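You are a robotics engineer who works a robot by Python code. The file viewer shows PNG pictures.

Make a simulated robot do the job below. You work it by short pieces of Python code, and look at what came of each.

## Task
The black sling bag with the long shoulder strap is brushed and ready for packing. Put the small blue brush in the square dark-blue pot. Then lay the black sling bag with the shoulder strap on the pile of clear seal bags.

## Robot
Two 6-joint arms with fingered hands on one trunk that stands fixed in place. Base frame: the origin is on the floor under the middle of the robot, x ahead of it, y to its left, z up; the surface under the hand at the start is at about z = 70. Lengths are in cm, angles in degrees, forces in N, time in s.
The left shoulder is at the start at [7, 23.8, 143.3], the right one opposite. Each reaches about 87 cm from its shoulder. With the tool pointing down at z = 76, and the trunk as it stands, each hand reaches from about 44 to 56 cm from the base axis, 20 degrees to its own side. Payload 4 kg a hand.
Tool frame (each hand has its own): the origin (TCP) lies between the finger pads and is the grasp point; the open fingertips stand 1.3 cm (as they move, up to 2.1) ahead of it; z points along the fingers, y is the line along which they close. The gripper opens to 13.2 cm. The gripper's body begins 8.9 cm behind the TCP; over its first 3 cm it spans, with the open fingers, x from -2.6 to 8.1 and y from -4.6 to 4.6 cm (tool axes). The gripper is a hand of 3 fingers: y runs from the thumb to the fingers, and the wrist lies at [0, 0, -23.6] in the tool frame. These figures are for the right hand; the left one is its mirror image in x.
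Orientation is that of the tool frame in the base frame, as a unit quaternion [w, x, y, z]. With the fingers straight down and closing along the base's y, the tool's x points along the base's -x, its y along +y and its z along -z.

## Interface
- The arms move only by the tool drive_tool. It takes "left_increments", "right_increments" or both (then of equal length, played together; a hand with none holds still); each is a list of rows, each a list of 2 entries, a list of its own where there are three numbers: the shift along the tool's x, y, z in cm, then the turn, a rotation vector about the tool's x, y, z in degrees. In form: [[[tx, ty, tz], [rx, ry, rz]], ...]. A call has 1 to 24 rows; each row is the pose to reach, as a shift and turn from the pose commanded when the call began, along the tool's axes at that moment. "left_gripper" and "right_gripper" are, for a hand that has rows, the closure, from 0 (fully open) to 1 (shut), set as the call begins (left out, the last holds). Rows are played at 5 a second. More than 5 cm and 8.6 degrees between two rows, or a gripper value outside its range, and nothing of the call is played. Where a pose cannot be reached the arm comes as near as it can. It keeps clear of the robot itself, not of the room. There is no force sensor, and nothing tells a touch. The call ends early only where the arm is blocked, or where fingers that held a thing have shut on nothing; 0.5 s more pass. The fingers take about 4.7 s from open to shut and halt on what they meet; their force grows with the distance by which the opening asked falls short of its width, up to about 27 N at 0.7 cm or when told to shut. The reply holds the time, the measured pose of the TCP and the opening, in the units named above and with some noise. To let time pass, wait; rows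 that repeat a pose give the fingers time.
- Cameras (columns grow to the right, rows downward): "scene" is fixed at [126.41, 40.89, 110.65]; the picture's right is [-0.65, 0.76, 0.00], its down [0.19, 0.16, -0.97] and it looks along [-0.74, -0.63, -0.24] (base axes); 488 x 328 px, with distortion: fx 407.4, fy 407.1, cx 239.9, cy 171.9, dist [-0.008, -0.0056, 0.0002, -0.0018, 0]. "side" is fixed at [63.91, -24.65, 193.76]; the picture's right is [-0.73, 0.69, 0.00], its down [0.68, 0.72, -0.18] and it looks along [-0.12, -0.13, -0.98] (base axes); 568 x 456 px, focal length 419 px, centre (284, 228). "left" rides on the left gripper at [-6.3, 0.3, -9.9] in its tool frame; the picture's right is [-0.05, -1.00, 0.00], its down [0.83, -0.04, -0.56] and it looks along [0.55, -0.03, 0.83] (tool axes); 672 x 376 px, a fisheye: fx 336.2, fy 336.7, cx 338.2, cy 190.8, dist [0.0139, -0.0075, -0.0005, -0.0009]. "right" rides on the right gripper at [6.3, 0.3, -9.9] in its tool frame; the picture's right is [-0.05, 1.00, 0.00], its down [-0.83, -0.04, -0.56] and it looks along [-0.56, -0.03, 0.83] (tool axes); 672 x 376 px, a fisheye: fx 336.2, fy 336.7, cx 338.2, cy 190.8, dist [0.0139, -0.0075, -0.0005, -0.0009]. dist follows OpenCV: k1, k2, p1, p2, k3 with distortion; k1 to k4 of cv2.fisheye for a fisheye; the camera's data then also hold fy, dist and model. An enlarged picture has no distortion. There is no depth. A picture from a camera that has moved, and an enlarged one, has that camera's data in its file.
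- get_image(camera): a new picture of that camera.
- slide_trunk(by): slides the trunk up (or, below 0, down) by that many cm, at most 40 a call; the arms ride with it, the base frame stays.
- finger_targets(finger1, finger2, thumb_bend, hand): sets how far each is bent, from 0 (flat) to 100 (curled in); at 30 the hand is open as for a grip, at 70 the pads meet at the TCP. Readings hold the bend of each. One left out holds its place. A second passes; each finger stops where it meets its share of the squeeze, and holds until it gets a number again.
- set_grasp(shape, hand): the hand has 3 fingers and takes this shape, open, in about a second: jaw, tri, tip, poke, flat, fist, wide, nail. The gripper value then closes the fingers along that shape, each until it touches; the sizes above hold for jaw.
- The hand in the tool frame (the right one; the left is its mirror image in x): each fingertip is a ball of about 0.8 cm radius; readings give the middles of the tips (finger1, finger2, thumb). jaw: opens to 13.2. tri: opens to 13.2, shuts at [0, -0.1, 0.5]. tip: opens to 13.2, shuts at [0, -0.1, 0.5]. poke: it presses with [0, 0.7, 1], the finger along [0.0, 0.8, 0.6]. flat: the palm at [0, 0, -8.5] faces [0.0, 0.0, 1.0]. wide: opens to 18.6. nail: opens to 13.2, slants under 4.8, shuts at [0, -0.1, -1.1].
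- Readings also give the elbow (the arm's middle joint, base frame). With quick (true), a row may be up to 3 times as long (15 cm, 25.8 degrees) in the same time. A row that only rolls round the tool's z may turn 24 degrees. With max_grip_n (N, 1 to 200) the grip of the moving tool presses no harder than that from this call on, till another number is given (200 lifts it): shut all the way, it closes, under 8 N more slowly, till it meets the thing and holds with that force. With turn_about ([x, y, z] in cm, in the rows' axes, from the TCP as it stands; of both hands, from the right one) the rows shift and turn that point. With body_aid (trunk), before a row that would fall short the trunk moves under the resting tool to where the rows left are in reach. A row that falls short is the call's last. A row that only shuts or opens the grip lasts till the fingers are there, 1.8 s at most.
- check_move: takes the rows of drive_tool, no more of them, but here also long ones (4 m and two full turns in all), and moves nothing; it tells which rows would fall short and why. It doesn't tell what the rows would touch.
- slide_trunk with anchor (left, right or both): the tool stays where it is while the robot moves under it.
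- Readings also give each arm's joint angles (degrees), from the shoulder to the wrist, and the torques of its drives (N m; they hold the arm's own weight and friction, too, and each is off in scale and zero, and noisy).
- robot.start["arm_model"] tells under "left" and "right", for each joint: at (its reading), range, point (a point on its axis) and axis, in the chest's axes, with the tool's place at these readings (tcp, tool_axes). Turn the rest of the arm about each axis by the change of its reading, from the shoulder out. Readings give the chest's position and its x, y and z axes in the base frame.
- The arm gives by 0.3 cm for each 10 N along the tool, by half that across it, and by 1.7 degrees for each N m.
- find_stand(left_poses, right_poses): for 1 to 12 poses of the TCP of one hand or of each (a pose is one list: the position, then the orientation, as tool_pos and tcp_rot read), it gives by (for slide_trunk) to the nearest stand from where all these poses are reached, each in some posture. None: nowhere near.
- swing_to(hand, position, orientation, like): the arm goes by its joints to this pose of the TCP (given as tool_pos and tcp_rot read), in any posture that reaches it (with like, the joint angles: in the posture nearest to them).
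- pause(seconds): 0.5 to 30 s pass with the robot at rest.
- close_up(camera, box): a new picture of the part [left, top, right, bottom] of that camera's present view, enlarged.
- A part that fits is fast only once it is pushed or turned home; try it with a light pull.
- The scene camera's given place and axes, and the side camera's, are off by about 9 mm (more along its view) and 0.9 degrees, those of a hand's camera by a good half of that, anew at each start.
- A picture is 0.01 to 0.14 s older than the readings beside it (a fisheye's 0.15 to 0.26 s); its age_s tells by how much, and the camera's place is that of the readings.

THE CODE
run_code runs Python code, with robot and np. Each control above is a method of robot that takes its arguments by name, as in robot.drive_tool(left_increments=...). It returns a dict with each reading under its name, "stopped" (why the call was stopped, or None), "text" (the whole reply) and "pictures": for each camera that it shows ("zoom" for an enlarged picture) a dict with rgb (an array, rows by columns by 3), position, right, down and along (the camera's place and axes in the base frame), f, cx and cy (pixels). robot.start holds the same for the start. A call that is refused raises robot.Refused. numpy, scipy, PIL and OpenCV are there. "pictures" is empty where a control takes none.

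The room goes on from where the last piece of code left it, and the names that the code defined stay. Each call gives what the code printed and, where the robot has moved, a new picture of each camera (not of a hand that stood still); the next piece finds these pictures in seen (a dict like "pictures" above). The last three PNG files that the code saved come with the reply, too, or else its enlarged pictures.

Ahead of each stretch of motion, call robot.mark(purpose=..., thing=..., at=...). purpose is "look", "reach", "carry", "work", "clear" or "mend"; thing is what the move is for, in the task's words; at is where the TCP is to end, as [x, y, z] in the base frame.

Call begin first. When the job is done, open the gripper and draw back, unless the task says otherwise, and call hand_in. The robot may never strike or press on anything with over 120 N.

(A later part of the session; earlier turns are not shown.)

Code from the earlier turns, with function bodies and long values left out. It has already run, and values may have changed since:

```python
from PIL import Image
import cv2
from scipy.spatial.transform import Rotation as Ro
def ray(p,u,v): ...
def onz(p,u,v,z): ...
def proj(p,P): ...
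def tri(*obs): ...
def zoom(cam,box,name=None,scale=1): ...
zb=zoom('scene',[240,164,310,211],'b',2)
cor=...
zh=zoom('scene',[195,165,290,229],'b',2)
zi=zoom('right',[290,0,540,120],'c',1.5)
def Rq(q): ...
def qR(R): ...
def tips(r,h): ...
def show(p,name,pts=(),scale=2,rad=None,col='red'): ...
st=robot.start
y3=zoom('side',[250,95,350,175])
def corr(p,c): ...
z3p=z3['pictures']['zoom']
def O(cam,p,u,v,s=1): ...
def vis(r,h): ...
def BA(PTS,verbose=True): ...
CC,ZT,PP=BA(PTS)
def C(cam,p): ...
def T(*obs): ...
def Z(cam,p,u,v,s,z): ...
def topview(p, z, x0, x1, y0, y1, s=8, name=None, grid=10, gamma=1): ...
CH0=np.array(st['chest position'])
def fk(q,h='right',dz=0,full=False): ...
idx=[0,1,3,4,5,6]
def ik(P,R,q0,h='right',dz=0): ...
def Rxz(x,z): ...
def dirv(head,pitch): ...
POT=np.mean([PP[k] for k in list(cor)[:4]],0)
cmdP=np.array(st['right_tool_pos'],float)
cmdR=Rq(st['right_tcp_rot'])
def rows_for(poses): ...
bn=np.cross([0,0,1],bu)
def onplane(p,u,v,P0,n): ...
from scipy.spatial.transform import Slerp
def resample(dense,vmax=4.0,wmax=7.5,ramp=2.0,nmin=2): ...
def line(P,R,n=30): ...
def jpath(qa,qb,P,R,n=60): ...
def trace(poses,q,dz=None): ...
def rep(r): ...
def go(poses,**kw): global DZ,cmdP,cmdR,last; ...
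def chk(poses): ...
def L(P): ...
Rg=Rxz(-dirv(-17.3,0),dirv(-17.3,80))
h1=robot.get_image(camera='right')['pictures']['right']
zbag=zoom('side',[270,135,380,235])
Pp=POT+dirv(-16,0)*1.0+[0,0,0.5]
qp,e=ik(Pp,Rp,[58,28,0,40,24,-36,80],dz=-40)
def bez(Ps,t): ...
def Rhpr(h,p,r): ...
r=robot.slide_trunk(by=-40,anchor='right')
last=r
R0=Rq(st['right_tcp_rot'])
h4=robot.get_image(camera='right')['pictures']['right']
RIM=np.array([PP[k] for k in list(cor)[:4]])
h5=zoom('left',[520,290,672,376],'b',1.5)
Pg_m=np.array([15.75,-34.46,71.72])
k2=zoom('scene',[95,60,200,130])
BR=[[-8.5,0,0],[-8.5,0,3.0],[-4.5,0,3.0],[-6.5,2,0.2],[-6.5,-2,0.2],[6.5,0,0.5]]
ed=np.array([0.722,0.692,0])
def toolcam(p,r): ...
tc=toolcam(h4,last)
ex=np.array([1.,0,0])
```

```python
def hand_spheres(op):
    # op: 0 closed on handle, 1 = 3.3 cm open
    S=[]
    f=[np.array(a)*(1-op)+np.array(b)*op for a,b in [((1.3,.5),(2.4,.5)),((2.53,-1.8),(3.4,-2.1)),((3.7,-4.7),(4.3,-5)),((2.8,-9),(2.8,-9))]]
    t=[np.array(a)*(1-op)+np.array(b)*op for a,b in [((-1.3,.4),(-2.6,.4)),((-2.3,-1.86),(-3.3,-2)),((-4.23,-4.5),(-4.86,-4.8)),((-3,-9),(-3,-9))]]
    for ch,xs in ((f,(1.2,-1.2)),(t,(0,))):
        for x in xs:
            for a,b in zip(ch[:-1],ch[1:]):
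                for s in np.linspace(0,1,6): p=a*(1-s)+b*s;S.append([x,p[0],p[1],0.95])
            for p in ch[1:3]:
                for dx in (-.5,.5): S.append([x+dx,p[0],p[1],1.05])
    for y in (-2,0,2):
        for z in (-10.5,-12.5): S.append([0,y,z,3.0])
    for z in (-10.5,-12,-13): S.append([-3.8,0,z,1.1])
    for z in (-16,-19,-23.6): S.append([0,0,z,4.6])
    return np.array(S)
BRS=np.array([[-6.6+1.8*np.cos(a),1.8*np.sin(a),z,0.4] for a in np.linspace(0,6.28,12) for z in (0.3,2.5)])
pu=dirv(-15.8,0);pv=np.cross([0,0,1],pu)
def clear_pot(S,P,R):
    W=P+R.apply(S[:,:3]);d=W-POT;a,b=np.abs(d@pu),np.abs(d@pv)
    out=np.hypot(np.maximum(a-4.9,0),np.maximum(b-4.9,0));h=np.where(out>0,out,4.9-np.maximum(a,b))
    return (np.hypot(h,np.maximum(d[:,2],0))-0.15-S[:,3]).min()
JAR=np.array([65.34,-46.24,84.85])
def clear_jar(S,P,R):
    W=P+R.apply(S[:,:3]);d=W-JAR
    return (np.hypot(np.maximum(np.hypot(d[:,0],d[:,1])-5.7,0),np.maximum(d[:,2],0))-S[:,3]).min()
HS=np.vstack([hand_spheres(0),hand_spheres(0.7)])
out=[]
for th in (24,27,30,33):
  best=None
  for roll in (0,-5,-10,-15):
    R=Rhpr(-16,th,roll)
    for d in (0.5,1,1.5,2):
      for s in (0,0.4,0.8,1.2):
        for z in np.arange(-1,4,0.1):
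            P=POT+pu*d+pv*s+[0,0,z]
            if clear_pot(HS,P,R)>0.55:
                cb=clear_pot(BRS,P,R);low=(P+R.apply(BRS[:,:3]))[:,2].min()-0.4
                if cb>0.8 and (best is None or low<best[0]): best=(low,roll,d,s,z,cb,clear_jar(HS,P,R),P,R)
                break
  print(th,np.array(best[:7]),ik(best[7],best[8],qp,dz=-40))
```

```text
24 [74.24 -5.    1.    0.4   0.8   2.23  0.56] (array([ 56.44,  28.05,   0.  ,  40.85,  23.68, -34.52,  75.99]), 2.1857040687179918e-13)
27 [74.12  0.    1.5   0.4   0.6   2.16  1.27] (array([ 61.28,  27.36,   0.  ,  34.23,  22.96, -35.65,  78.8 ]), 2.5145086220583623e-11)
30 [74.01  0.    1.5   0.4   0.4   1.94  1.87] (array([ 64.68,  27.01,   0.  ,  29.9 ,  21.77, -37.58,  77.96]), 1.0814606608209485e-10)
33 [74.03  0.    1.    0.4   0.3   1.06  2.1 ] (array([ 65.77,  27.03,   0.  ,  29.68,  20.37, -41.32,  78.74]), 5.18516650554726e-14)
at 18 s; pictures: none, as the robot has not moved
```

```python
Rp=Rhpr(-16,29,0);Pp=POT+pu*1.2+pv*0.3+[0,0,0.7]
sl=Slerp([0,1],Ro.concatenate([cmdR,Rp]))
Pin=Pp+[0,0,9.0]
dense=[(bez([cmdP,cmdP*0.35+Pin*0.65+[0,0,4],Pin+[0,0,6],Pin],t),sl(min(1,t/0.8))) for t in np.linspace(0,1,60)]+[(Pin+(Pp-Pin)*t,Rp) for t in np.linspace(0,1,12)[1:]]
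pl=resample(dense,2.0,6.5,3);q=trace(pl,last['right_joint angles']);chk(pl)
H0=hand_spheres(0)
print(np.array([[clear_pot(H0,P,R),clear_pot(BRS,P,R),clear_jar(H0,P,R),clear_jar(BRS,P,R)] for P,R in pl]))
```

```text
[ 64.55 -53.61  98.98] z [ 0.81 -0.25 -0.53] [ 40.  52.  99.  36. -81.  62.] 0.0 elb [ 22. -49.  90.]
[ 65.64 -53.82  98.94] z [ 0.81 -0.25 -0.53] [ 42.  50.  96.  34. -81.  62.] 0.0 elb [ 23. -48.  90.]
[ 67.29 -54.14  98.87] z [ 0.81 -0.25 -0.53] [ 45.  46.  92.  31. -80.  61.] 0.0 elb [ 25. -47.  90.]
[ 69.21 -54.52  98.77] z [ 0.82 -0.25 -0.52] [ 48.  43.  87.  29. -79.  61.] 0.0 elb [ 27. -46.  90.]
[ 71.12 -54.89  98.65] z [ 0.82 -0.24 -0.52] [ 51.  40.  82.  26. -77.  62.] 0.0 elb [ 28. -44.  90.]
[ 73.04 -55.27  98.48] z [ 0.82 -0.24 -0.52] [ 55.  37.  76.  24. -74.  64.] 0.0 elb [ 30. -43.  91.]
[ 74.94 -55.64  98.24] z [ 0.82 -0.24 -0.51] [ 58.  35.  70.  22. -71.  66.] 0.0 elb [ 31. -42.  92.]
[ 76.83 -56.01  97.88] z [ 0.83 -0.24 -0.51] [ 61.  33.  64.  21. -68.  68.] 0.0 elb [ 32. -41.  93.]
[ 78.67 -56.37  97.32] z [ 0.83 -0.24 -0.5 ] [ 64.  31.  57.  19. -63.  72.] 0.0 elb [ 33. -40.  94.]
[ 80.21 -56.67  96.51] z [ 0.84 -0.24 -0.49] [ 67.  30.  50.  19. -59.  77.] 0.0 elb [ 34. -40.  95.]
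[ 81.34 -56.89  95.44] z [ 0.84 -0.24 -0.49] [ 69.  29.  45.  18. -55.  81.] 0.0 elb [ 34. -39.  96.]
[ 82.13 -57.05  93.77] z [ 0.84 -0.24 -0.48] [ 69.  28.  40.  18. -51.  82.] 0.0 elb [ 34. -39.  96.]
[ 82.31 -57.08  91.82] z [ 0.84 -0.24 -0.48] [ 68.  28.  39.  19. -49.  81.] 0.0 elb [ 34. -39.  96.]
[ 82.31 -57.08  89.87] z [ 0.84 -0.24 -0.48] [ 66.  28.  39.  20. -47.  81.] 0.0 elb [ 34. -39.  95.]
[ 82.31 -57.08  87.91] z [ 0.84 -0.24 -0.48] [ 65.  28.  38.  20. -45.  81.] 0.0 elb [ 34. -39.  94.]
[ 82.31 -57.08  85.95] z [ 0.84 -0.24 -0.48] [ 63.  28.  37.  21. -42.  81.] 0.0 elb [ 34. -39.  93.]
[ 82.31 -57.08  84.51] z [ 0.84 -0.24 -0.48] [ 62.  28.  36.  22. -40.  80.] 0.0 elb [ 34. -39.  93.]
[ 82.31 -57.08  83.58] z [ 0.84 -0.24 -0.48] [ 62.  28.  35.  22. -39.  80.] 0.0 elb [ 34. -39.  93.]
[ 82.31 -57.08  83.17] z [ 0.84 -0.24 -0.48] [ 62.  27.  34.  22. -38.  79.] 0.0 elb [ 34. -39.  93.]
19 every row is in reach
right fingertips at the last pose, as now bent (base frame): [[82.7, -58.4, 84.1], [81.6, -58.0, 82.0], [82.8, -55.7, 83.1]]
[[18.54 15.98 12.19  9.03]
 [17.85 15.04 12.18  8.77]
 [16.9  13.64 12.21  8.5 ]
 [15.93 12.07 12.31  8.35]
 [15.13 10.59 12.37  8.39]
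 [14.5   9.2  12.56  8.58]
 [14.01  7.93 12.79  8.66]
 [13.48  6.83 13.03  8.88]
 [12.97  5.96 13.41  9.27]
 [12.29  5.38 12.84  9.7 ]
 [11.2   4.97 11.82  9.94]
 [ 9.63  3.87 10.39 10.22]
 [ 7.83  2.47  8.67 10.29]
 [ 6.09  1.77  6.97 10.29]
 [ 4.32  1.77  5.37 10.29]
 [ 2.72  1.77  3.78 10.29]
 [ 1.83  1.77  2.66 10.29]
 [ 1.03  1.77  2.07 10.29]
 [ 0.68  1.77  1.84 10.29]]
at 18 s; pictures: scene, side
```

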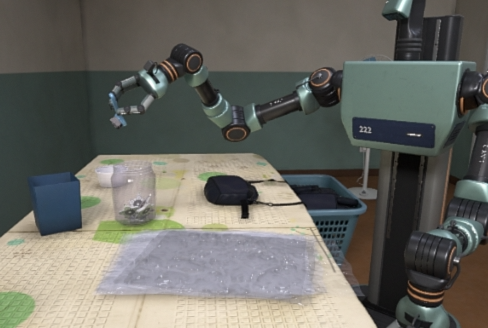

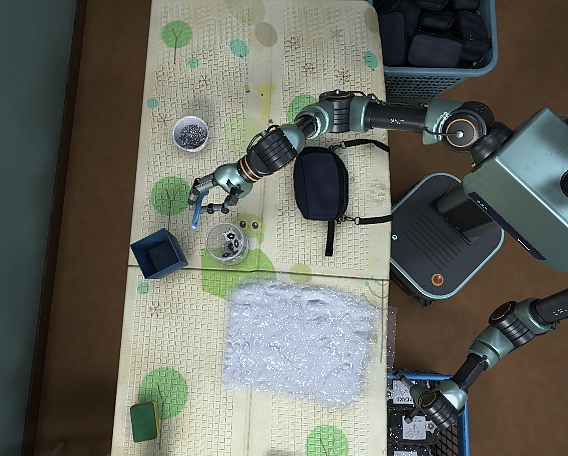

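```python
robot.mark(purpose='carry',thing='small blue brush',at=L(Pp))
r=go(pl)
k2=zoom('scene',[15,130,180,240],'a',2)
k3=zoom('side',[115,195,265,295],'b',2)
```

```text
t 22.2 stopped None pos [82.09, -56.9, 83.24] rot [0.07, 0.853, -0.12, 0.502] w 0.99 bend [68.0, 68.0, 67.0] tips [[1.25, 1.21, 0.6], [-1.28, 1.28, 0.54], [-0.06, -1.36, 0.3]] q [59.7, 27.9, 0.0, 38.8, 21.9, -40.4, 81.1] tq [18.25, 5.18, -0.43, 6.25, 0.03, 0.82, 0.01] chest [0.37, -0.07, 103.3] left [54.42, 23.75, 54.58]
err [-0.22  0.18  0.07] [0.07 0.04 0.02]
at 22 s; pictures: scene, right, side, a.png, b.png
```

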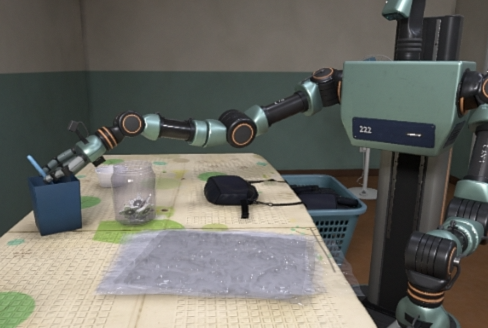

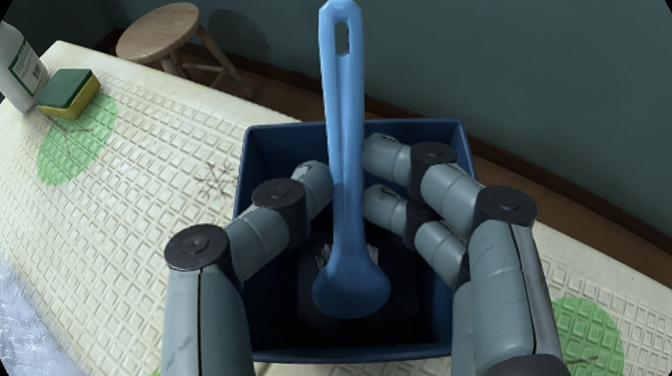

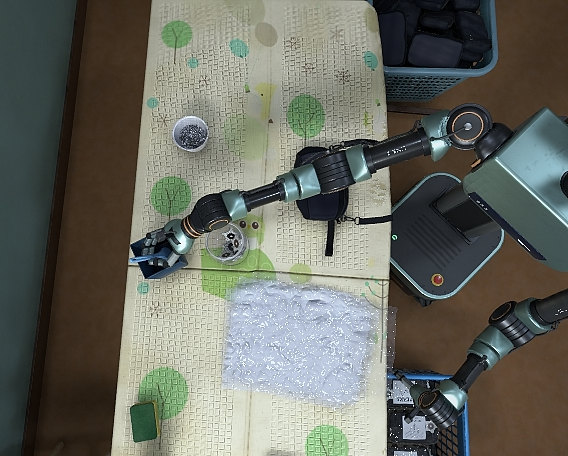

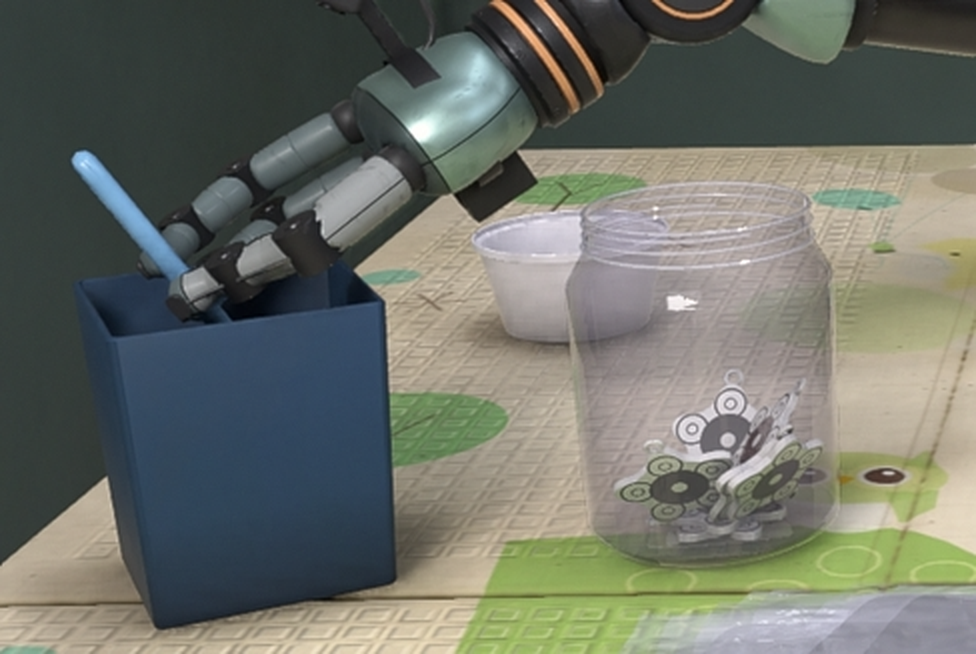

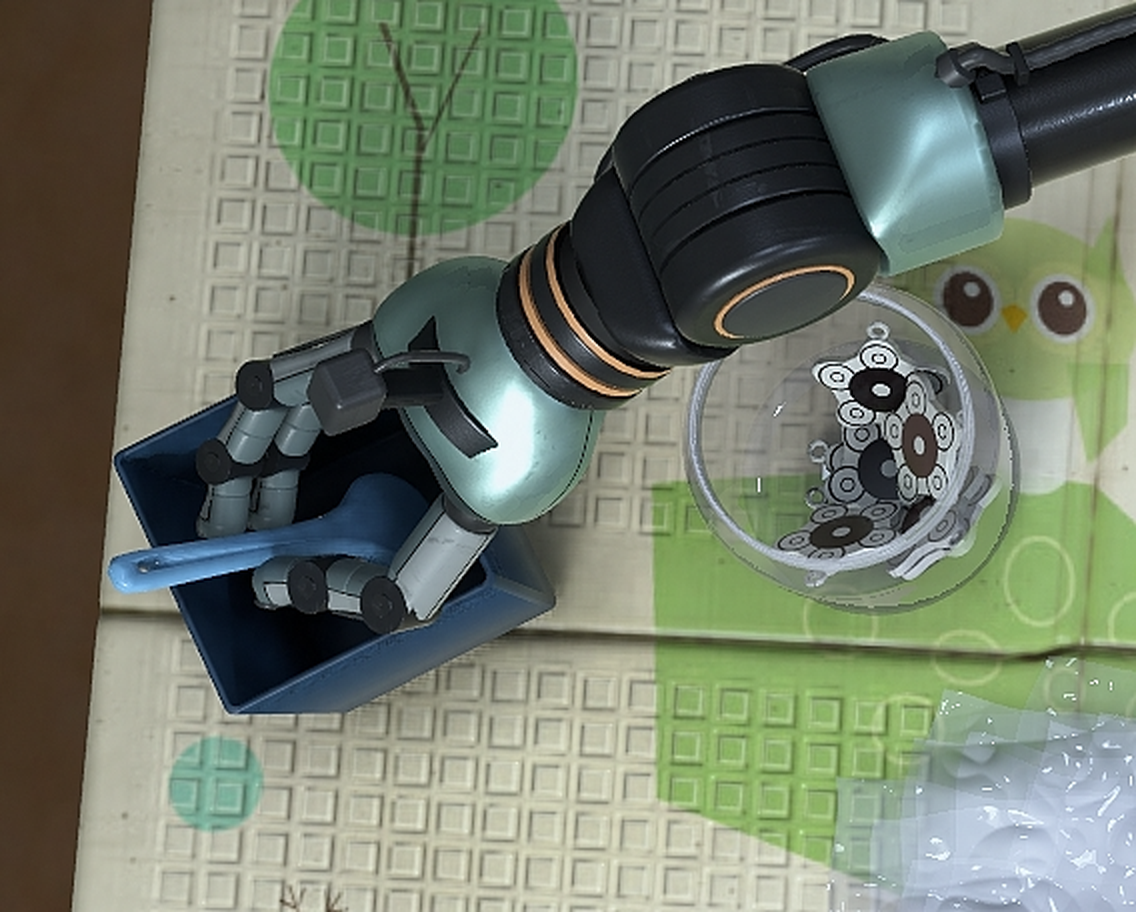

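```python
robot.mark(purpose='clear',thing='small blue brush',at=L(Pp))
r=go([(cmdP,cmdR)],right_gripper=0.81)
k2=zoom('scene',[15,130,180,240],'a',2)
k3=zoom('side',[115,195,265,295],'b',2)
```

```text
t 24.1 stopped None pos [82.03, -56.84, 83.29] rot [0.07, 0.853, -0.12, 0.502] w 2.46 bend [63.0, 62.0, 63.0] tips [[1.33, 1.94, 0.44], [-1.15, 1.99, 0.6], [0.04, -2.23, 0.39]] q [59.3, 28.0, 0.0, 39.6, 21.8, -40.8, 81.5] tq [17.96, 5.07, -0.49, 6.02, 0.12, 0.85, 0.0] chest [0.36, -0.06, 103.3] left [54.41, 23.75, 54.58]
err [-0.28  0.24  0.12] [0.07 0.04 0.02]
at 24 s; pictures: scene, right, side, a.png, b.png
```

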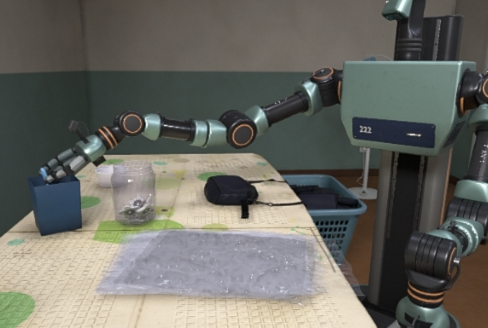

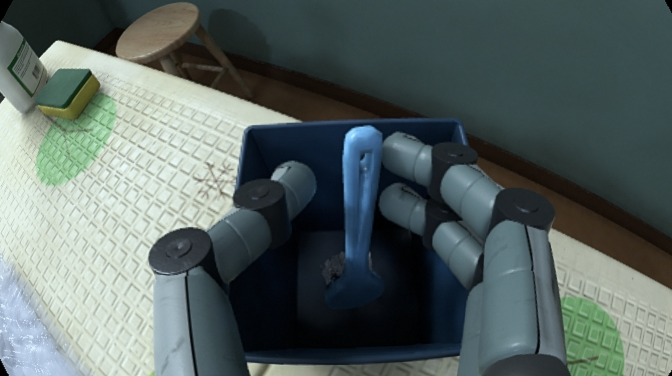

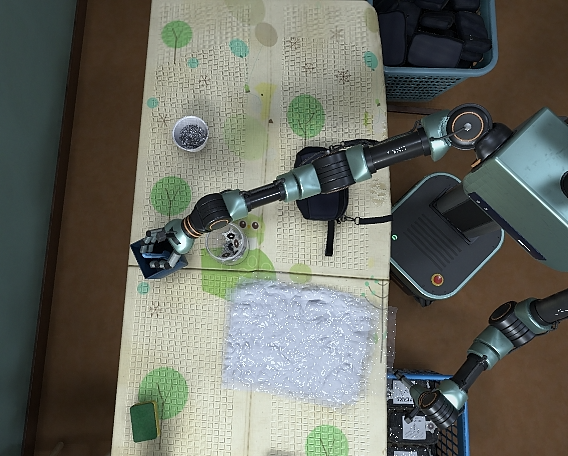

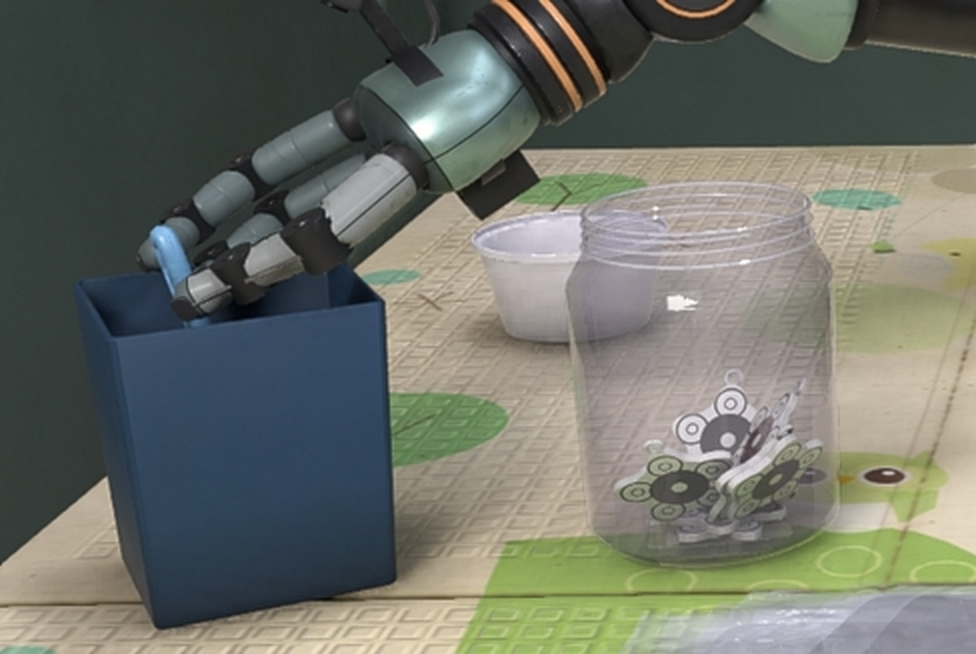

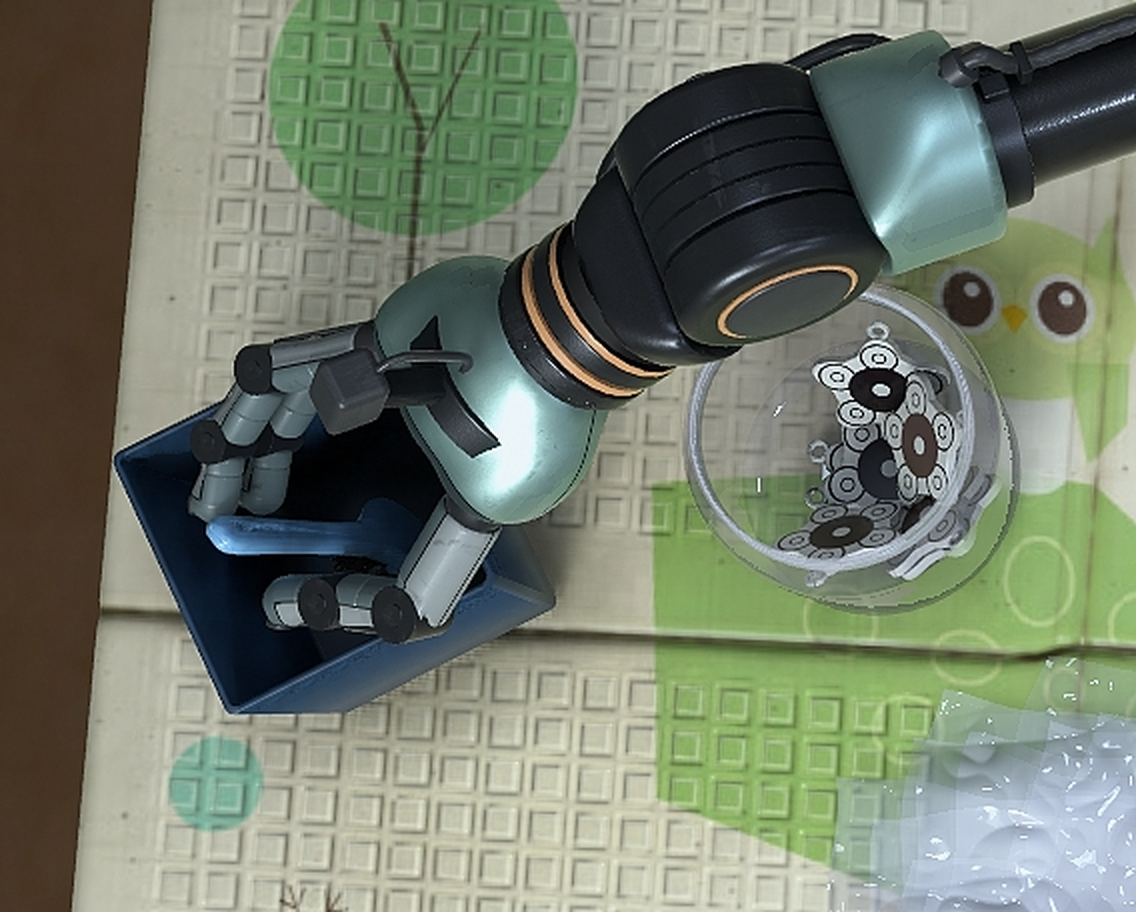

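```python
ba=dirv(50,0);bw=dirv(-40,0);B0=np.array([33.4,-41.2,70.05])
def bl(P): d=np.array(P)-B0;return np.array([d@ba,d@bw,d[2]])
# silhouette carving from the pictures already taken
def mask(p,thr=75):
    g=p['rgb'].astype(int);m=((g[...,1]<thr)&(g[...,0]<thr)).astype(np.uint8)
    m|=((g[...,2]>g[...,0]+6)&(g[...,1]<125)&(g[...,2]>=g[...,1])).astype(np.uint8)
    return cv2.morphologyEx(m,cv2.MORPH_CLOSE,np.ones((5,5),np.uint8))
views=[('side',zbag),('scene',zh),('right',zi),('left',z3p),('right',h1)]
A_,W_,H_=np.meshgrid(np.arange(-13,13,.2),np.arange(-10,10,.1),np.arange(0,9,.1),indexing='ij')
V=B0+A_.reshape(-1,1)*ba+W_.reshape(-1,1)*bw+H_.reshape(-1,1)*np.array([0,0,1.])
keep=np.ones(len(V),bool)
for c,p in views:
    m=mask(p);ii=np.where(keep)[0];uv=proj(C(c,p),V[ii]).astype(int)
    ins=(uv[:,0]>=0)&(uv[:,0]<m.shape[1])&(uv[:,1]>=0)&(uv[:,1]<m.shape[0])
    keep[ii[ins]]=m[uv[ins,1],uv[ins,0]]>0
K=keep.reshape(A_.shape)
ims=[]
for a in (-8,-5,0,5,8):
    s=K[int(round((a+13)/.2))].T[::-1];im=np.repeat(np.repeat((255-s*170).astype(np.uint8),3,0),3,1);im[::30]=200;im[:,::30]=200;im[:,300]=0;im[-1]=0;ims.append(im)
top=K.any(2)[::-1];top=np.repeat(np.repeat((255-top*170).astype(np.uint8),6,0),3,1);top[::30]=200;top[:,::30]=200;top[390]=0;top[:,300]=0
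Lf=np.vstack(ims);Rt=np.full_like(Lf,255);Rt[:780]=top
Image.fromarray(np.hstack([Lf,Rt])).save('a.png')
def bright(p,name,g=0.5,s=2,crop=None):
    im=Image.fromarray((255*(p['rgb']/255.)**g).astype(np.uint8))
    if crop: im=im.crop(crop)
    im.resize((int(im.width*s),int(im.height*s)),Image.LANCZOS).save(name+'.png')
bright(h1,'b',0.5,3,(190,180,490,350))
zq=zoom('scene',[198,168,268,215]);bright(zq,'c',0.5,2)
```

```text
at 24 s; pictures: a.png, b.png, c.png
```

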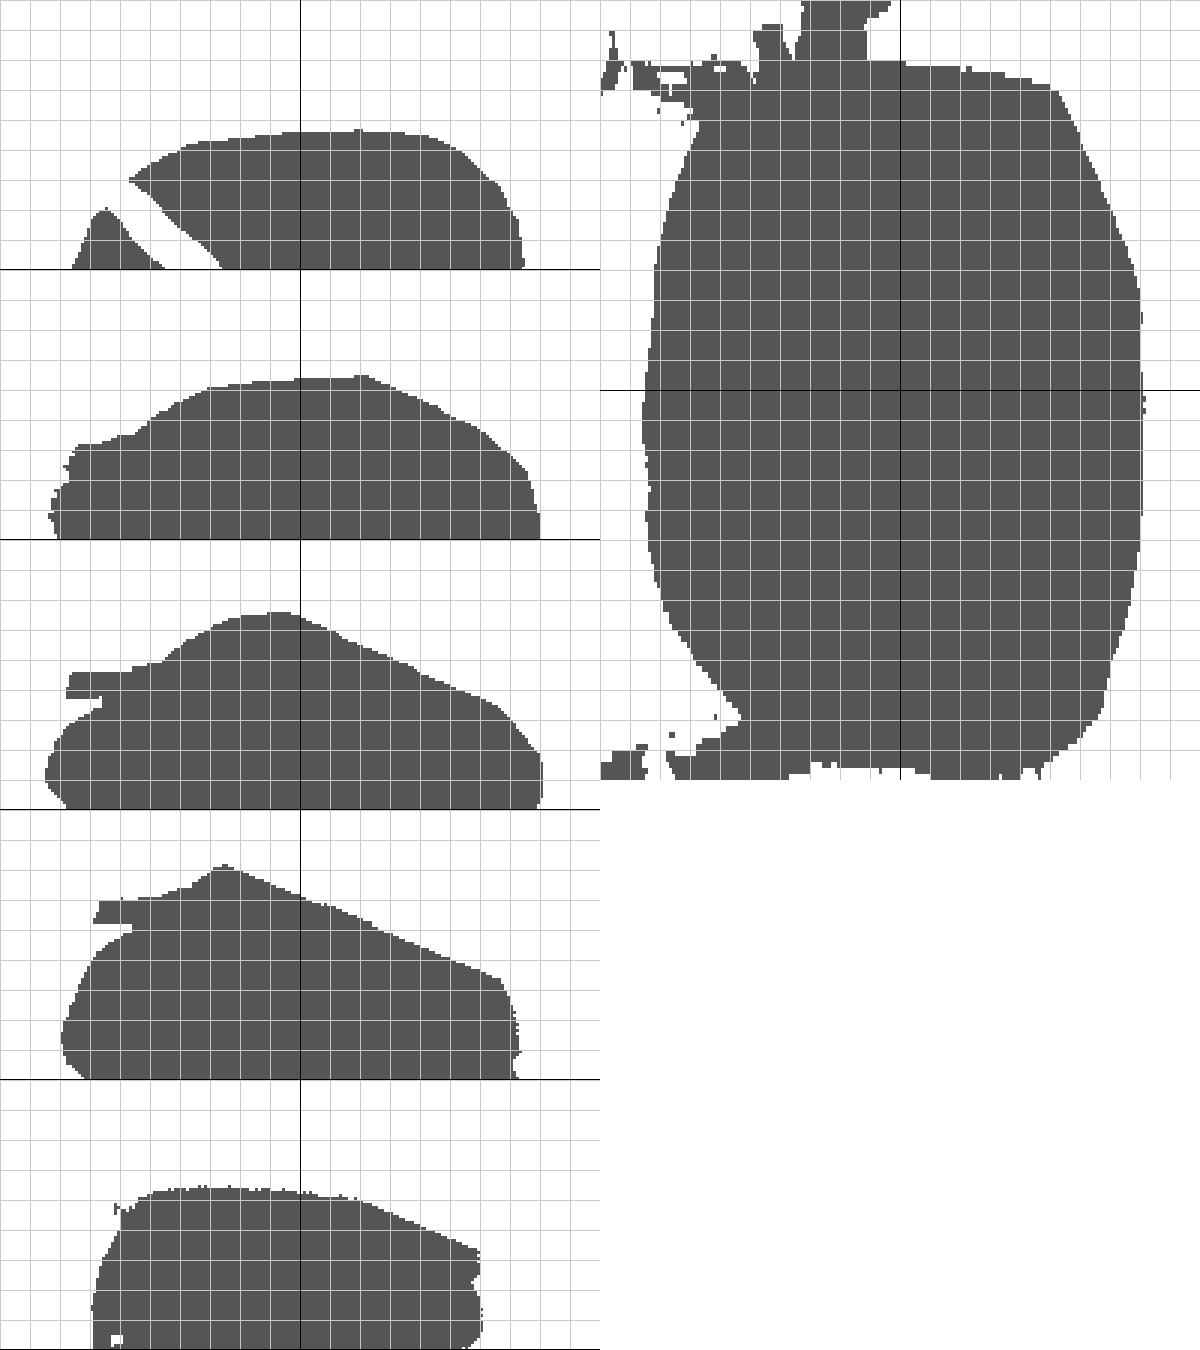

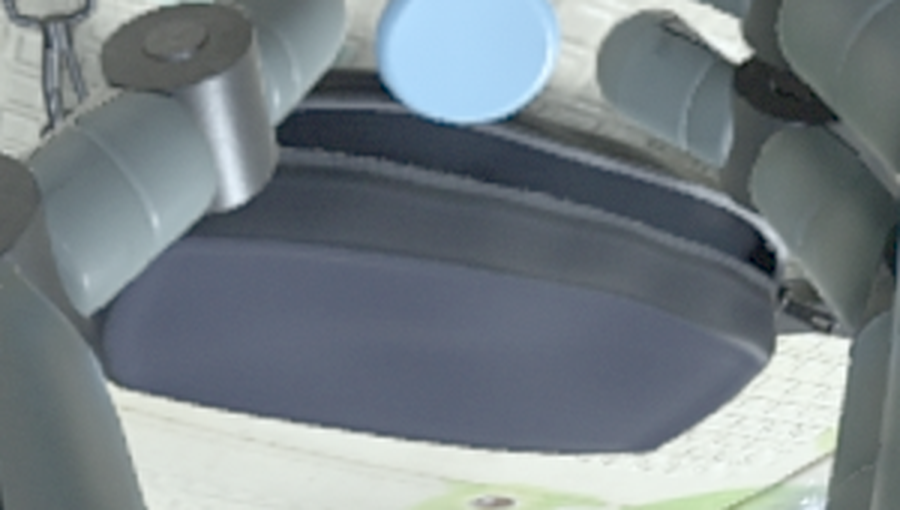

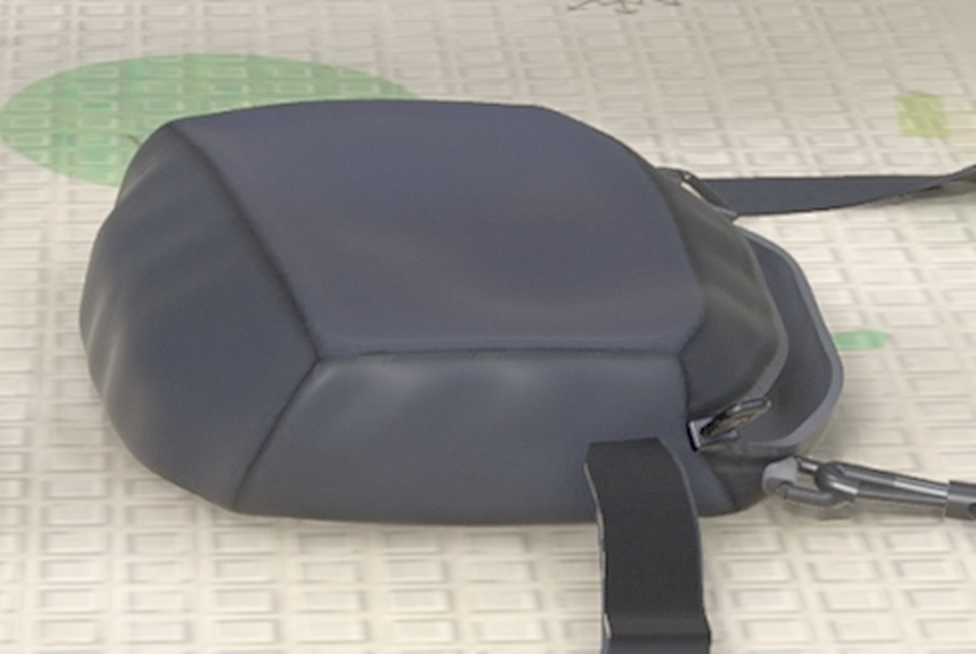

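```python
PILE=np.array([70.6,-13.0,71.0])
def Rbag(head,tilt): return Rhpr(head,90-tilt,0)
for tilt in (0,10):
  for dz in (-15,-20,-25,-30):
    print('tilt',tilt,'dz',dz)
    for nm,P,R,s in (('grasp',[33.2,-41.4,71.3],Rbag(50,tilt),[-20,40,0,110,40,-90,60]),('pre',[33.2,-41.4,78],Rbag(50,tilt),[-20,50,0,110,50,-90,60]),('pre2',[38,-41.4,82],Rbag(50,tilt),[-20,50,0,110,50,-90,60]),
        ('place',[67,-15,73],Rbag(40,tilt),[50,0,0,40,0,-90,60]),('above',[67,-15,82],Rbag(40,tilt),[50,0,0,40,0,-90,60])):
        q,e=ik(np.array(P),R,s,dz=dz);print('   ',nm,q[idx].round(0),round(e,2),fk(q,dz=dz,full=True)[2][3].round(0))
```

```text
tilt 0 dz -15
    grasp [-17.  36.  99.  35. -81.  45.] 0.0 [  2. -42. 103.]
    pre [-20.  47. 110.  44. -84.  55.] 0.0 [  3. -47. 107.]
    pre2 [ -8.  44. 108.  44. -95.  52.] 0.0 [  7. -46. 105.]
    place [ 56.  -7.  11.  -4. -63.  58.] 3.74 [ 35. -20. 113.]
    above [ 64.  -8.  11.  -4. -74.  58.] 0.69 [ 37. -19. 117.]
tilt 0 dz -20
    grasp [-19.  44. 107.  41. -84.  52.] 0.0 [  2. -46. 100.]
    pre [-22.  60. 117.  54. -83.  63.] 0.0 [  4. -52. 107.]
    pre2 [ -8.  53. 114.  53. -97.  59.] 0.0 [  7. -49. 104.]
    place [ 60.  -8.  11.  -4. -69.  58.] 1.92 [ 36. -20. 110.]
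    above [ 60.  -8.  28.  -4. -88.  57.] 0.0 [ 36. -19. 110.]
tilt 0 dz -25
    grasp [-21.  55. 115.  50. -84.  60.] 0.0 [  3. -50. 100.]
    pre [-32.  90. 123.  71. -63.  77.] 0.11 [ 10. -56. 117.]
    pre2 [ -6.  63. 118.  63. -97.  65.] 0.0 [  8. -52. 103.]
    place [ 65.  -8.  11.  -3. -75.  58.] 0.41 [ 37. -19. 107.]
    above [ 58.  -9.  39.  -5. -98.  57.] 0.0 [ 36. -19. 104.]
tilt 0 dz -30
    grasp [-26.  74. 121.  63. -76.  71.] 0.0 [  6. -55. 104.]
    pre [-23.  90. 125.  76. -73.  77.] 1.78 [ 10. -56. 112.]
    pre2 [ -5.  74. 121.  74. -94.  70.] 0.0 [  9. -55. 104.]
    place [ 59.  -8.  31.  -4. -90.  57.] 0.0 [ 36. -19. 100.]
    above [  60.   -9.   45.   -5. -105.   57.] 0.0 [ 36. -19. 100.]
tilt 10 dz -15
    grasp [-22.  43.  98.  49. -67.  43.] 0.0 [  1. -46. 106.]
    pre [-29.  59. 110.  58. -64.  56.] 0.0 [  2. -51. 113.]
    pre2 [-17.  57. 108.  59. -75.  54.] 0.0 [  5. -51. 111.]
    place [ 55.  -5.  11.   3. -56.  53.] 1.41 [ 35. -21. 112.]
    above [ 47.  -6.  41.   2. -81.  54.] 0.0 [ 33. -20. 109.]
tilt 10 dz -20
    grasp [-27.  54. 107.  55. -66.  52.] 0.0 [  1. -50. 105.]
    pre [-43.  90. 117.  71. -43.  72.] 0.28 [  9. -56. 121.]
    pre2 [-21.  73. 114.  70. -69.  62.] 0.0 [  6. -54. 113.]
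    place [ 51.  -6.  27.   2. -70.  54.] 0.0 [ 34. -21. 106.]
    above [ 47.  -7.  51.   1. -90.  55.] 0.0 [ 32. -20. 104.]
tilt 10 dz -25
    grasp [-35.  74. 115.  65. -56.  64.] 0.0 [  4. -55. 109.]
    pre [-34.  90. 119.  76. -54.  72.] 2.79 [  9. -56. 117.]
    pre2 [-24.  90. 117.  83. -60.  68.] 1.07 [ 10. -56. 117.]
    place [ 47.  -6.  44.   2. -83.  54.] 0.0 [ 32. -20.  99.]
    above [ 48.  -7.  57.   1. -98.  55.] 0.0 [ 33. -20.  99.]
tilt 10 dz -30
    grasp [-37.  90. 118.  74. -50.  72.] 2.01 [  9. -56. 112.]
    pre [-25.  90. 121.  80. -64.  72.] 4.67 [ 10. -56. 112.]
    pre2 [-15.  90. 118.  87. -70.  68.] 2.34 [ 10. -56. 113.]
    place [ 47.  -7.  53.   1. -92.  55.] 0.0 [ 32. -20.  94.]
    above [  51.   -7.   61.    1. -105.   56.] 0.0 [ 34. -20.  96.]
at 24 s; pictures: none, as the robot has not moved
```

```python
robot.mark(purpose='clear',thing='small blue brush',at=L(cmdP+[0,0,22]))
r=robot.slide_trunk(by=22);last=r;rep(r);cmdP=cmdP+[0,0,22];DZ=r['chest position'][2]-CH0[2]
k2=zoom('scene',[15,130,180,240],'a',2)
k3=zoom('right',[260,230,440,376],'b',1.2)
```

```text
t 27.4 stopped None pos [82.1, -56.87, 105.19] rot [0.07, 0.854, -0.12, 0.502] w 2.48 bend [62.0, 62.0, 63.0] tips [[1.33, 1.94, 0.44], [-1.15, 1.99, 0.6], [0.04, -2.23, 0.39]] q [59.3, 28.0, 0.0, 39.6, 21.8, -40.8, 81.5] tq [18.03, 5.19, -0.44, 6.3, 0.01, 0.75, 0.06] chest [0.46, -0.11, 125.31] left [54.51, 23.8, 76.49]
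at 27 s; pictures: scene, right, left, side, a.png, b.png
```

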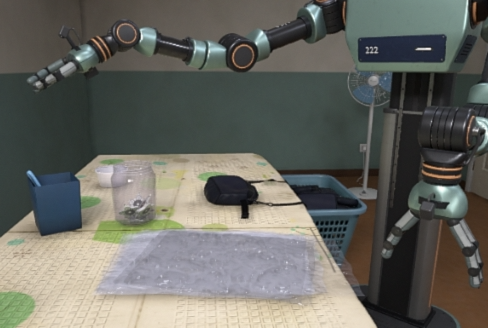

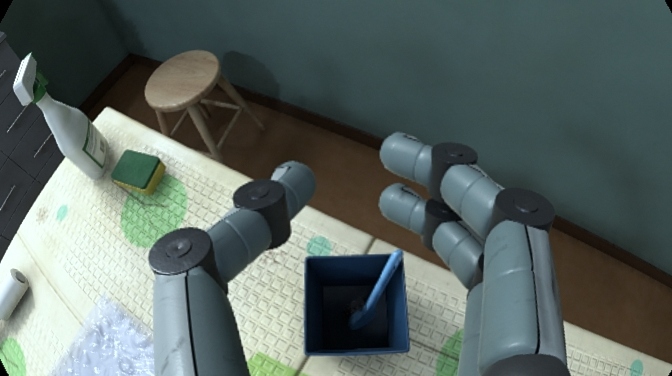

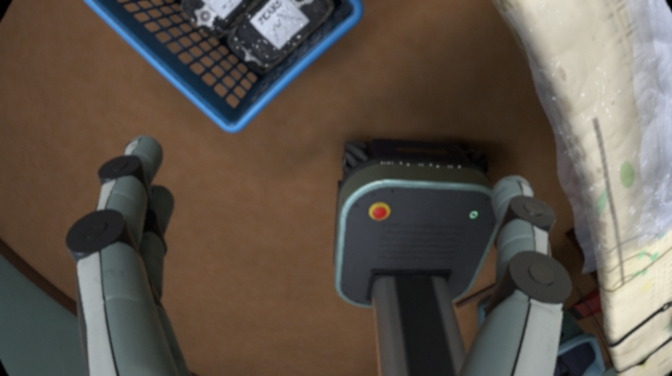

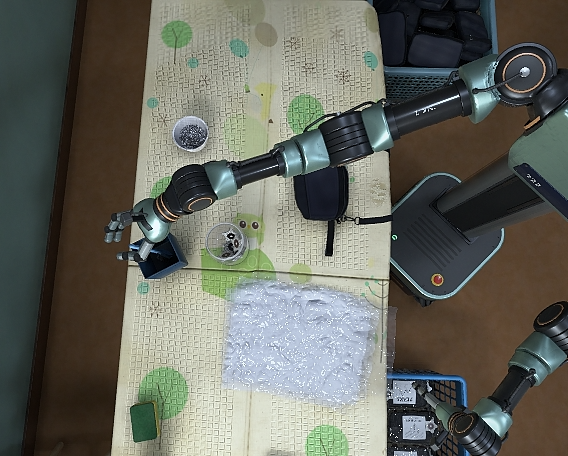

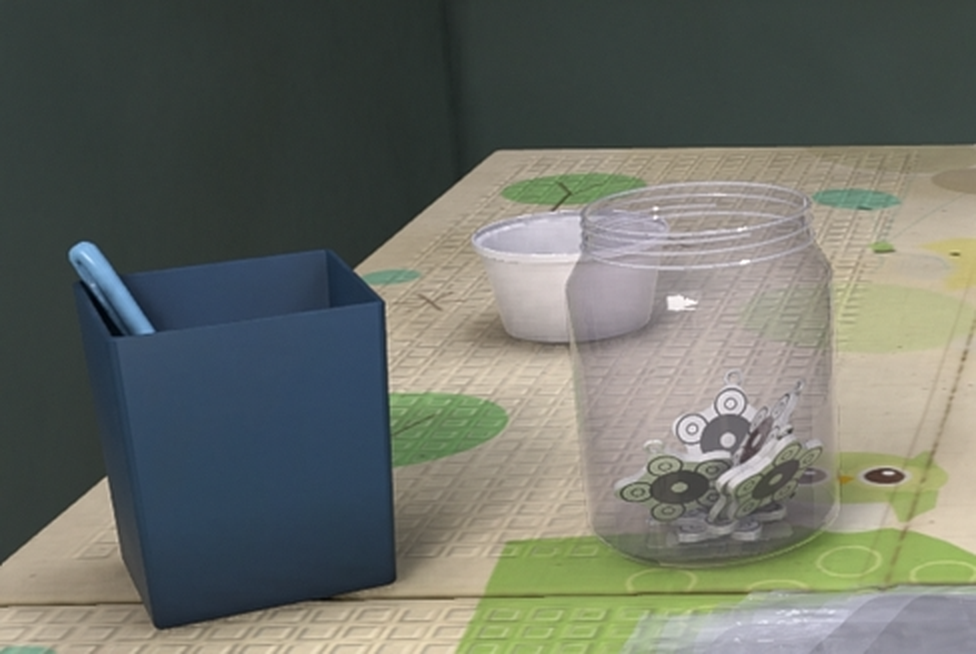

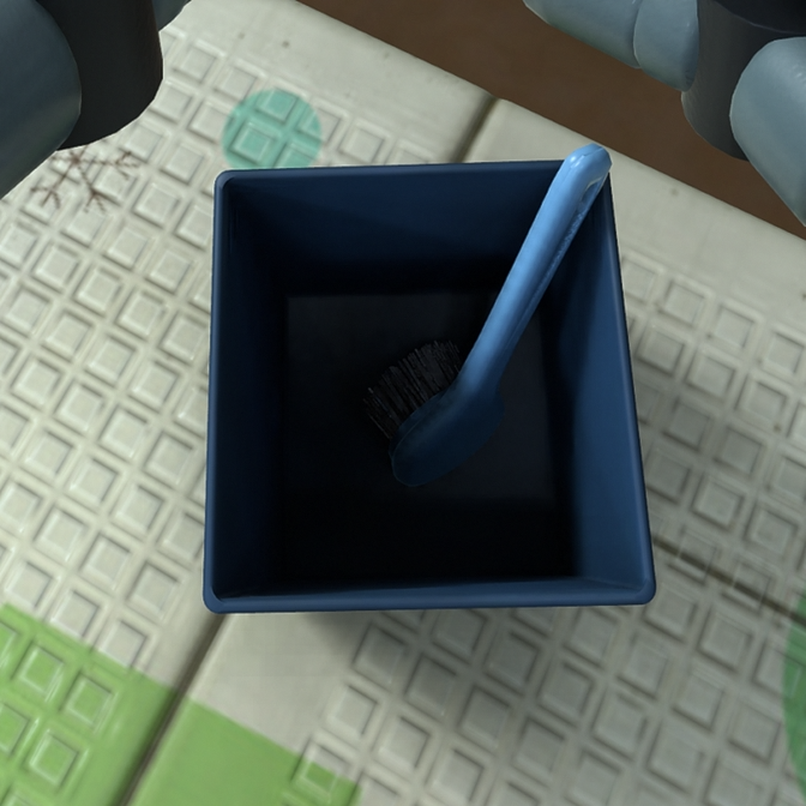

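```python
Rb=Rbag(50,7);Pb=B0+ba*(-0.3)+bw*0.1+[0,0,0.8];Pb[2]=71.0
Pbpre=Pb+ba*4+[0,0,10]
sl=Slerp([0,1],Ro.concatenate([cmdR,Rb]))
dense=[(bez([cmdP,[52,-42,97],Pbpre],t),sl(t)) for t in np.linspace(0,1,80)]
pl=resample(dense,3.8,7.5,2);q=trace(pl,last['right_joint angles']);chk(pl)
print([round(clear_jar(np.array([[0,7.5,0.5,1.5],[0,-7.5,0.5,1.5]]),P,R),1) for P,R in pl])
trace([(Pbpre+(Pb-Pbpre)*t,Rb) for t in (0.3,0.6,1)]+[(Pb+[0,0,4],Rb)],q)
```

```text
[ 81.01 -56.44 104.82] z [ 0.84 -0.23 -0.5 ] [ 57.  29.  43.  23. -43.  81.] 0.0 elb [ 32. -39. 112.]
[ 78.42 -55.17 104.08] z [ 0.82 -0.19 -0.53] [ 49.  31.  55.  26. -50.  82.] 0.0 elb [ 30. -40. 110.]
[ 75.19 -53.61 103.08] z [ 0.81 -0.15 -0.57] [ 42.  34.  67.  29. -57.  83.] 0.0 elb [ 27. -42. 107.]
[ 71.97 -52.08 102.02] z [ 0.78 -0.12 -0.61] [ 35.  37.  76.  33. -62.  83.] 0.0 elb [ 24. -43. 106.]
[ 68.76 -50.59 100.87] z [ 0.75 -0.08 -0.65] [ 29.  40.  84.  37. -65.  84.] 0.0 elb [ 21. -45. 106.]
[ 65.56 -49.14  99.63] z [ 0.72 -0.04 -0.7 ] [ 23.  44.  90.  42. -68.  84.] 0.0 elb [ 19. -46. 105.]
[ 62.38 -47.74  98.3 ] z [ 0.68 -0.01 -0.74] [ 17.  48.  96.  46. -69.  85.] 0.0 elb [ 16. -48. 106.]
[ 59.22 -46.39  96.86] z [ 0.63  0.02 -0.78] [ 12.  53. 101.  50. -69.  85.] 0.0 elb [ 14. -49. 107.]
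[ 56.08 -45.1   95.32] z [ 0.58  0.05 -0.81] [  6.  58. 105.  55. -68.  85.] 0.0 elb [ 12. -51. 109.]
[ 52.98 -43.87  93.66] z [ 0.52  0.07 -0.85] [ -1.  63. 109.  58. -67.  85.] 0.0 elb [ 10. -52. 111.]
[ 49.93 -42.72  91.88] z [ 0.46  0.09 -0.88] [ -6.  67. 112.  62. -65.  84.] 0.0 elb [  9. -53. 113.]
[ 46.92 -41.64  89.96] z [ 0.39  0.1  -0.92] [-12.  70. 115.  64. -64.  82.] 0.0 elb [  8. -54. 114.]
[ 43.98 -40.66  87.9 ] z [ 0.32  0.11 -0.94] [-16.  71. 117.  64. -65.  80.] 0.0 elb [  7. -54. 115.]
[ 41.11 -39.79  85.7 ] z [ 0.24  0.11 -0.97] [-18.  69. 118.  63. -68.  75.] 0.0 elb [  6. -54. 113.]
[ 38.33 -39.02  83.34] z [ 0.16  0.11 -0.98] [-19.  63. 118.  60. -74.  69.] 0.0 elb [  5. -52. 111.]
[ 36.61 -38.6   81.73] z [ 0.1   0.1  -0.99] [-19.  59. 118.  57. -79.  65.] 0.0 elb [  4. -51. 109.]
[ 35.85 -38.43  81.  ] z [ 0.08  0.09 -0.99] [-19.  57. 118.  56. -81.  63.] 0.0 elb [  4. -51. 108.]
17 every row is in reach
right fingertips at the last pose, as now bent (base frame): [[38.0, -38.5, 80.6], [36.5, -40.4, 80.3], [34.0, -36.8, 80.6]]
[np.float64(21.8), np.float64(19.5), np.float64(16.9), np.float64(14.9), np.float64(13.4), np.float64(12.1), np.float64(10.7), np.float64(10.0), np.float64(10.1), np.float64(9.1), np.float64(8.6), np.float64(8.9), np.float64(10.2), np.float64(12.1), np.float64(14.5), np.float64(16.0), np.float64(16.7)]
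[ 35.08 -39.35  78.  ] z [ 0.08  0.09 -0.99] [-21.  54. 114.  53. -78.  59.] 0.0 elb [  3. -50. 107.]
[ 34.31 -40.27  75.  ] z [ 0.08  0.09 -0.99] [-22.  51. 110.  51. -75.  55.] 0.0 elb [  2. -49. 105.]
[ 33.28 -41.49  71.  ] z [ 0.08  0.09 -0.99] [-22.  46. 103.  48. -72.  49.] 0.0 elb [  1. -47. 104.]
[ 33.28 -41.49  75.  ] z [ 0.08  0.09 -0.99] [-26.  56. 110.  54. -71.  56.] 0.0 elb [  2. -50. 108.]
at 27 s; pictures: scene, side
```

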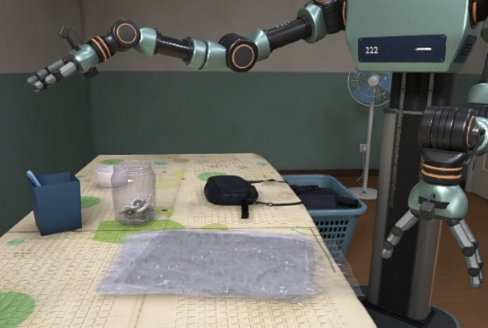

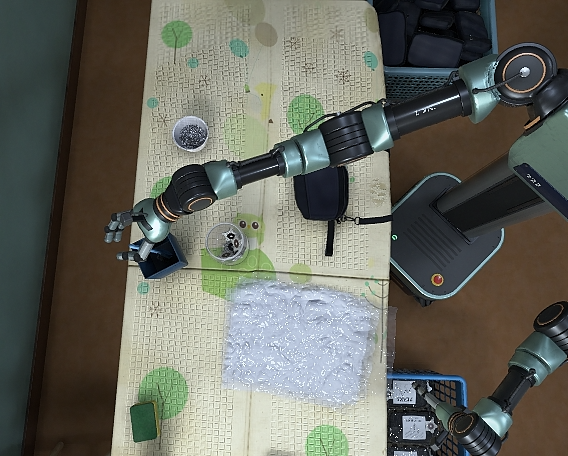

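```python
robot.mark(purpose='reach',thing='black sling bag',at=L(Pb))
r=go(pl,right_gripper=0.0,max_grip_n=200)
r=robot.set_grasp(shape='wide',hand='right');last=r;rep(r)
h6=robot.get_image(camera='right')['pictures']['right'];bright(h6,'a',0.7,2)
k2=zoom('scene',[165,105,315,215]);show(C('scene',k2),'b',list(tips(r,'right')),2,rad=0.8)
```

```text
t 31.8 stopped None pos [35.69, -38.31, 81.19] rot [-0.028, 0.904, 0.422, 0.058] w 13.1 bend [30.0, 30.0, 30.0] tips [[1.22, 7.34, 0.59], [-1.15, 7.42, 0.48], [0.0, -7.51, 0.48]] q [-20.5, 58.9, 0.0, 118.6, 56.8, -79.0, 63.9] tq [3.67, 10.08, -0.48, 2.88, 0.09, 0.23, -0.01] chest [0.13, 0.01, 125.36] left [54.44, 23.7, 76.56]
err [-0.16  0.12  0.19] [ 0.36 -0.18  0.05]
t 32.7 stopped None pos [35.67, -38.32, 81.17] rot [-0.028, 0.904, 0.422, 0.058] w 18.59 bend [2.0, 1.0, 0.0] tips [[1.21, 10.22, -1.24], [-1.2, 10.2, -1.17], [0.01, -10.02, -1.52]] q [-20.6, 58.9, 0.0, 118.6, 56.8, -79.0, 64.0] tq [4.58, 9.81, -0.35, 3.07, 0.04, 0.14, 0.02] chest [0.13, 0.01, 125.36] left [54.44, 23.7, 76.56]
at 33 s; pictures: scene, right, side, a.png, b.png
```

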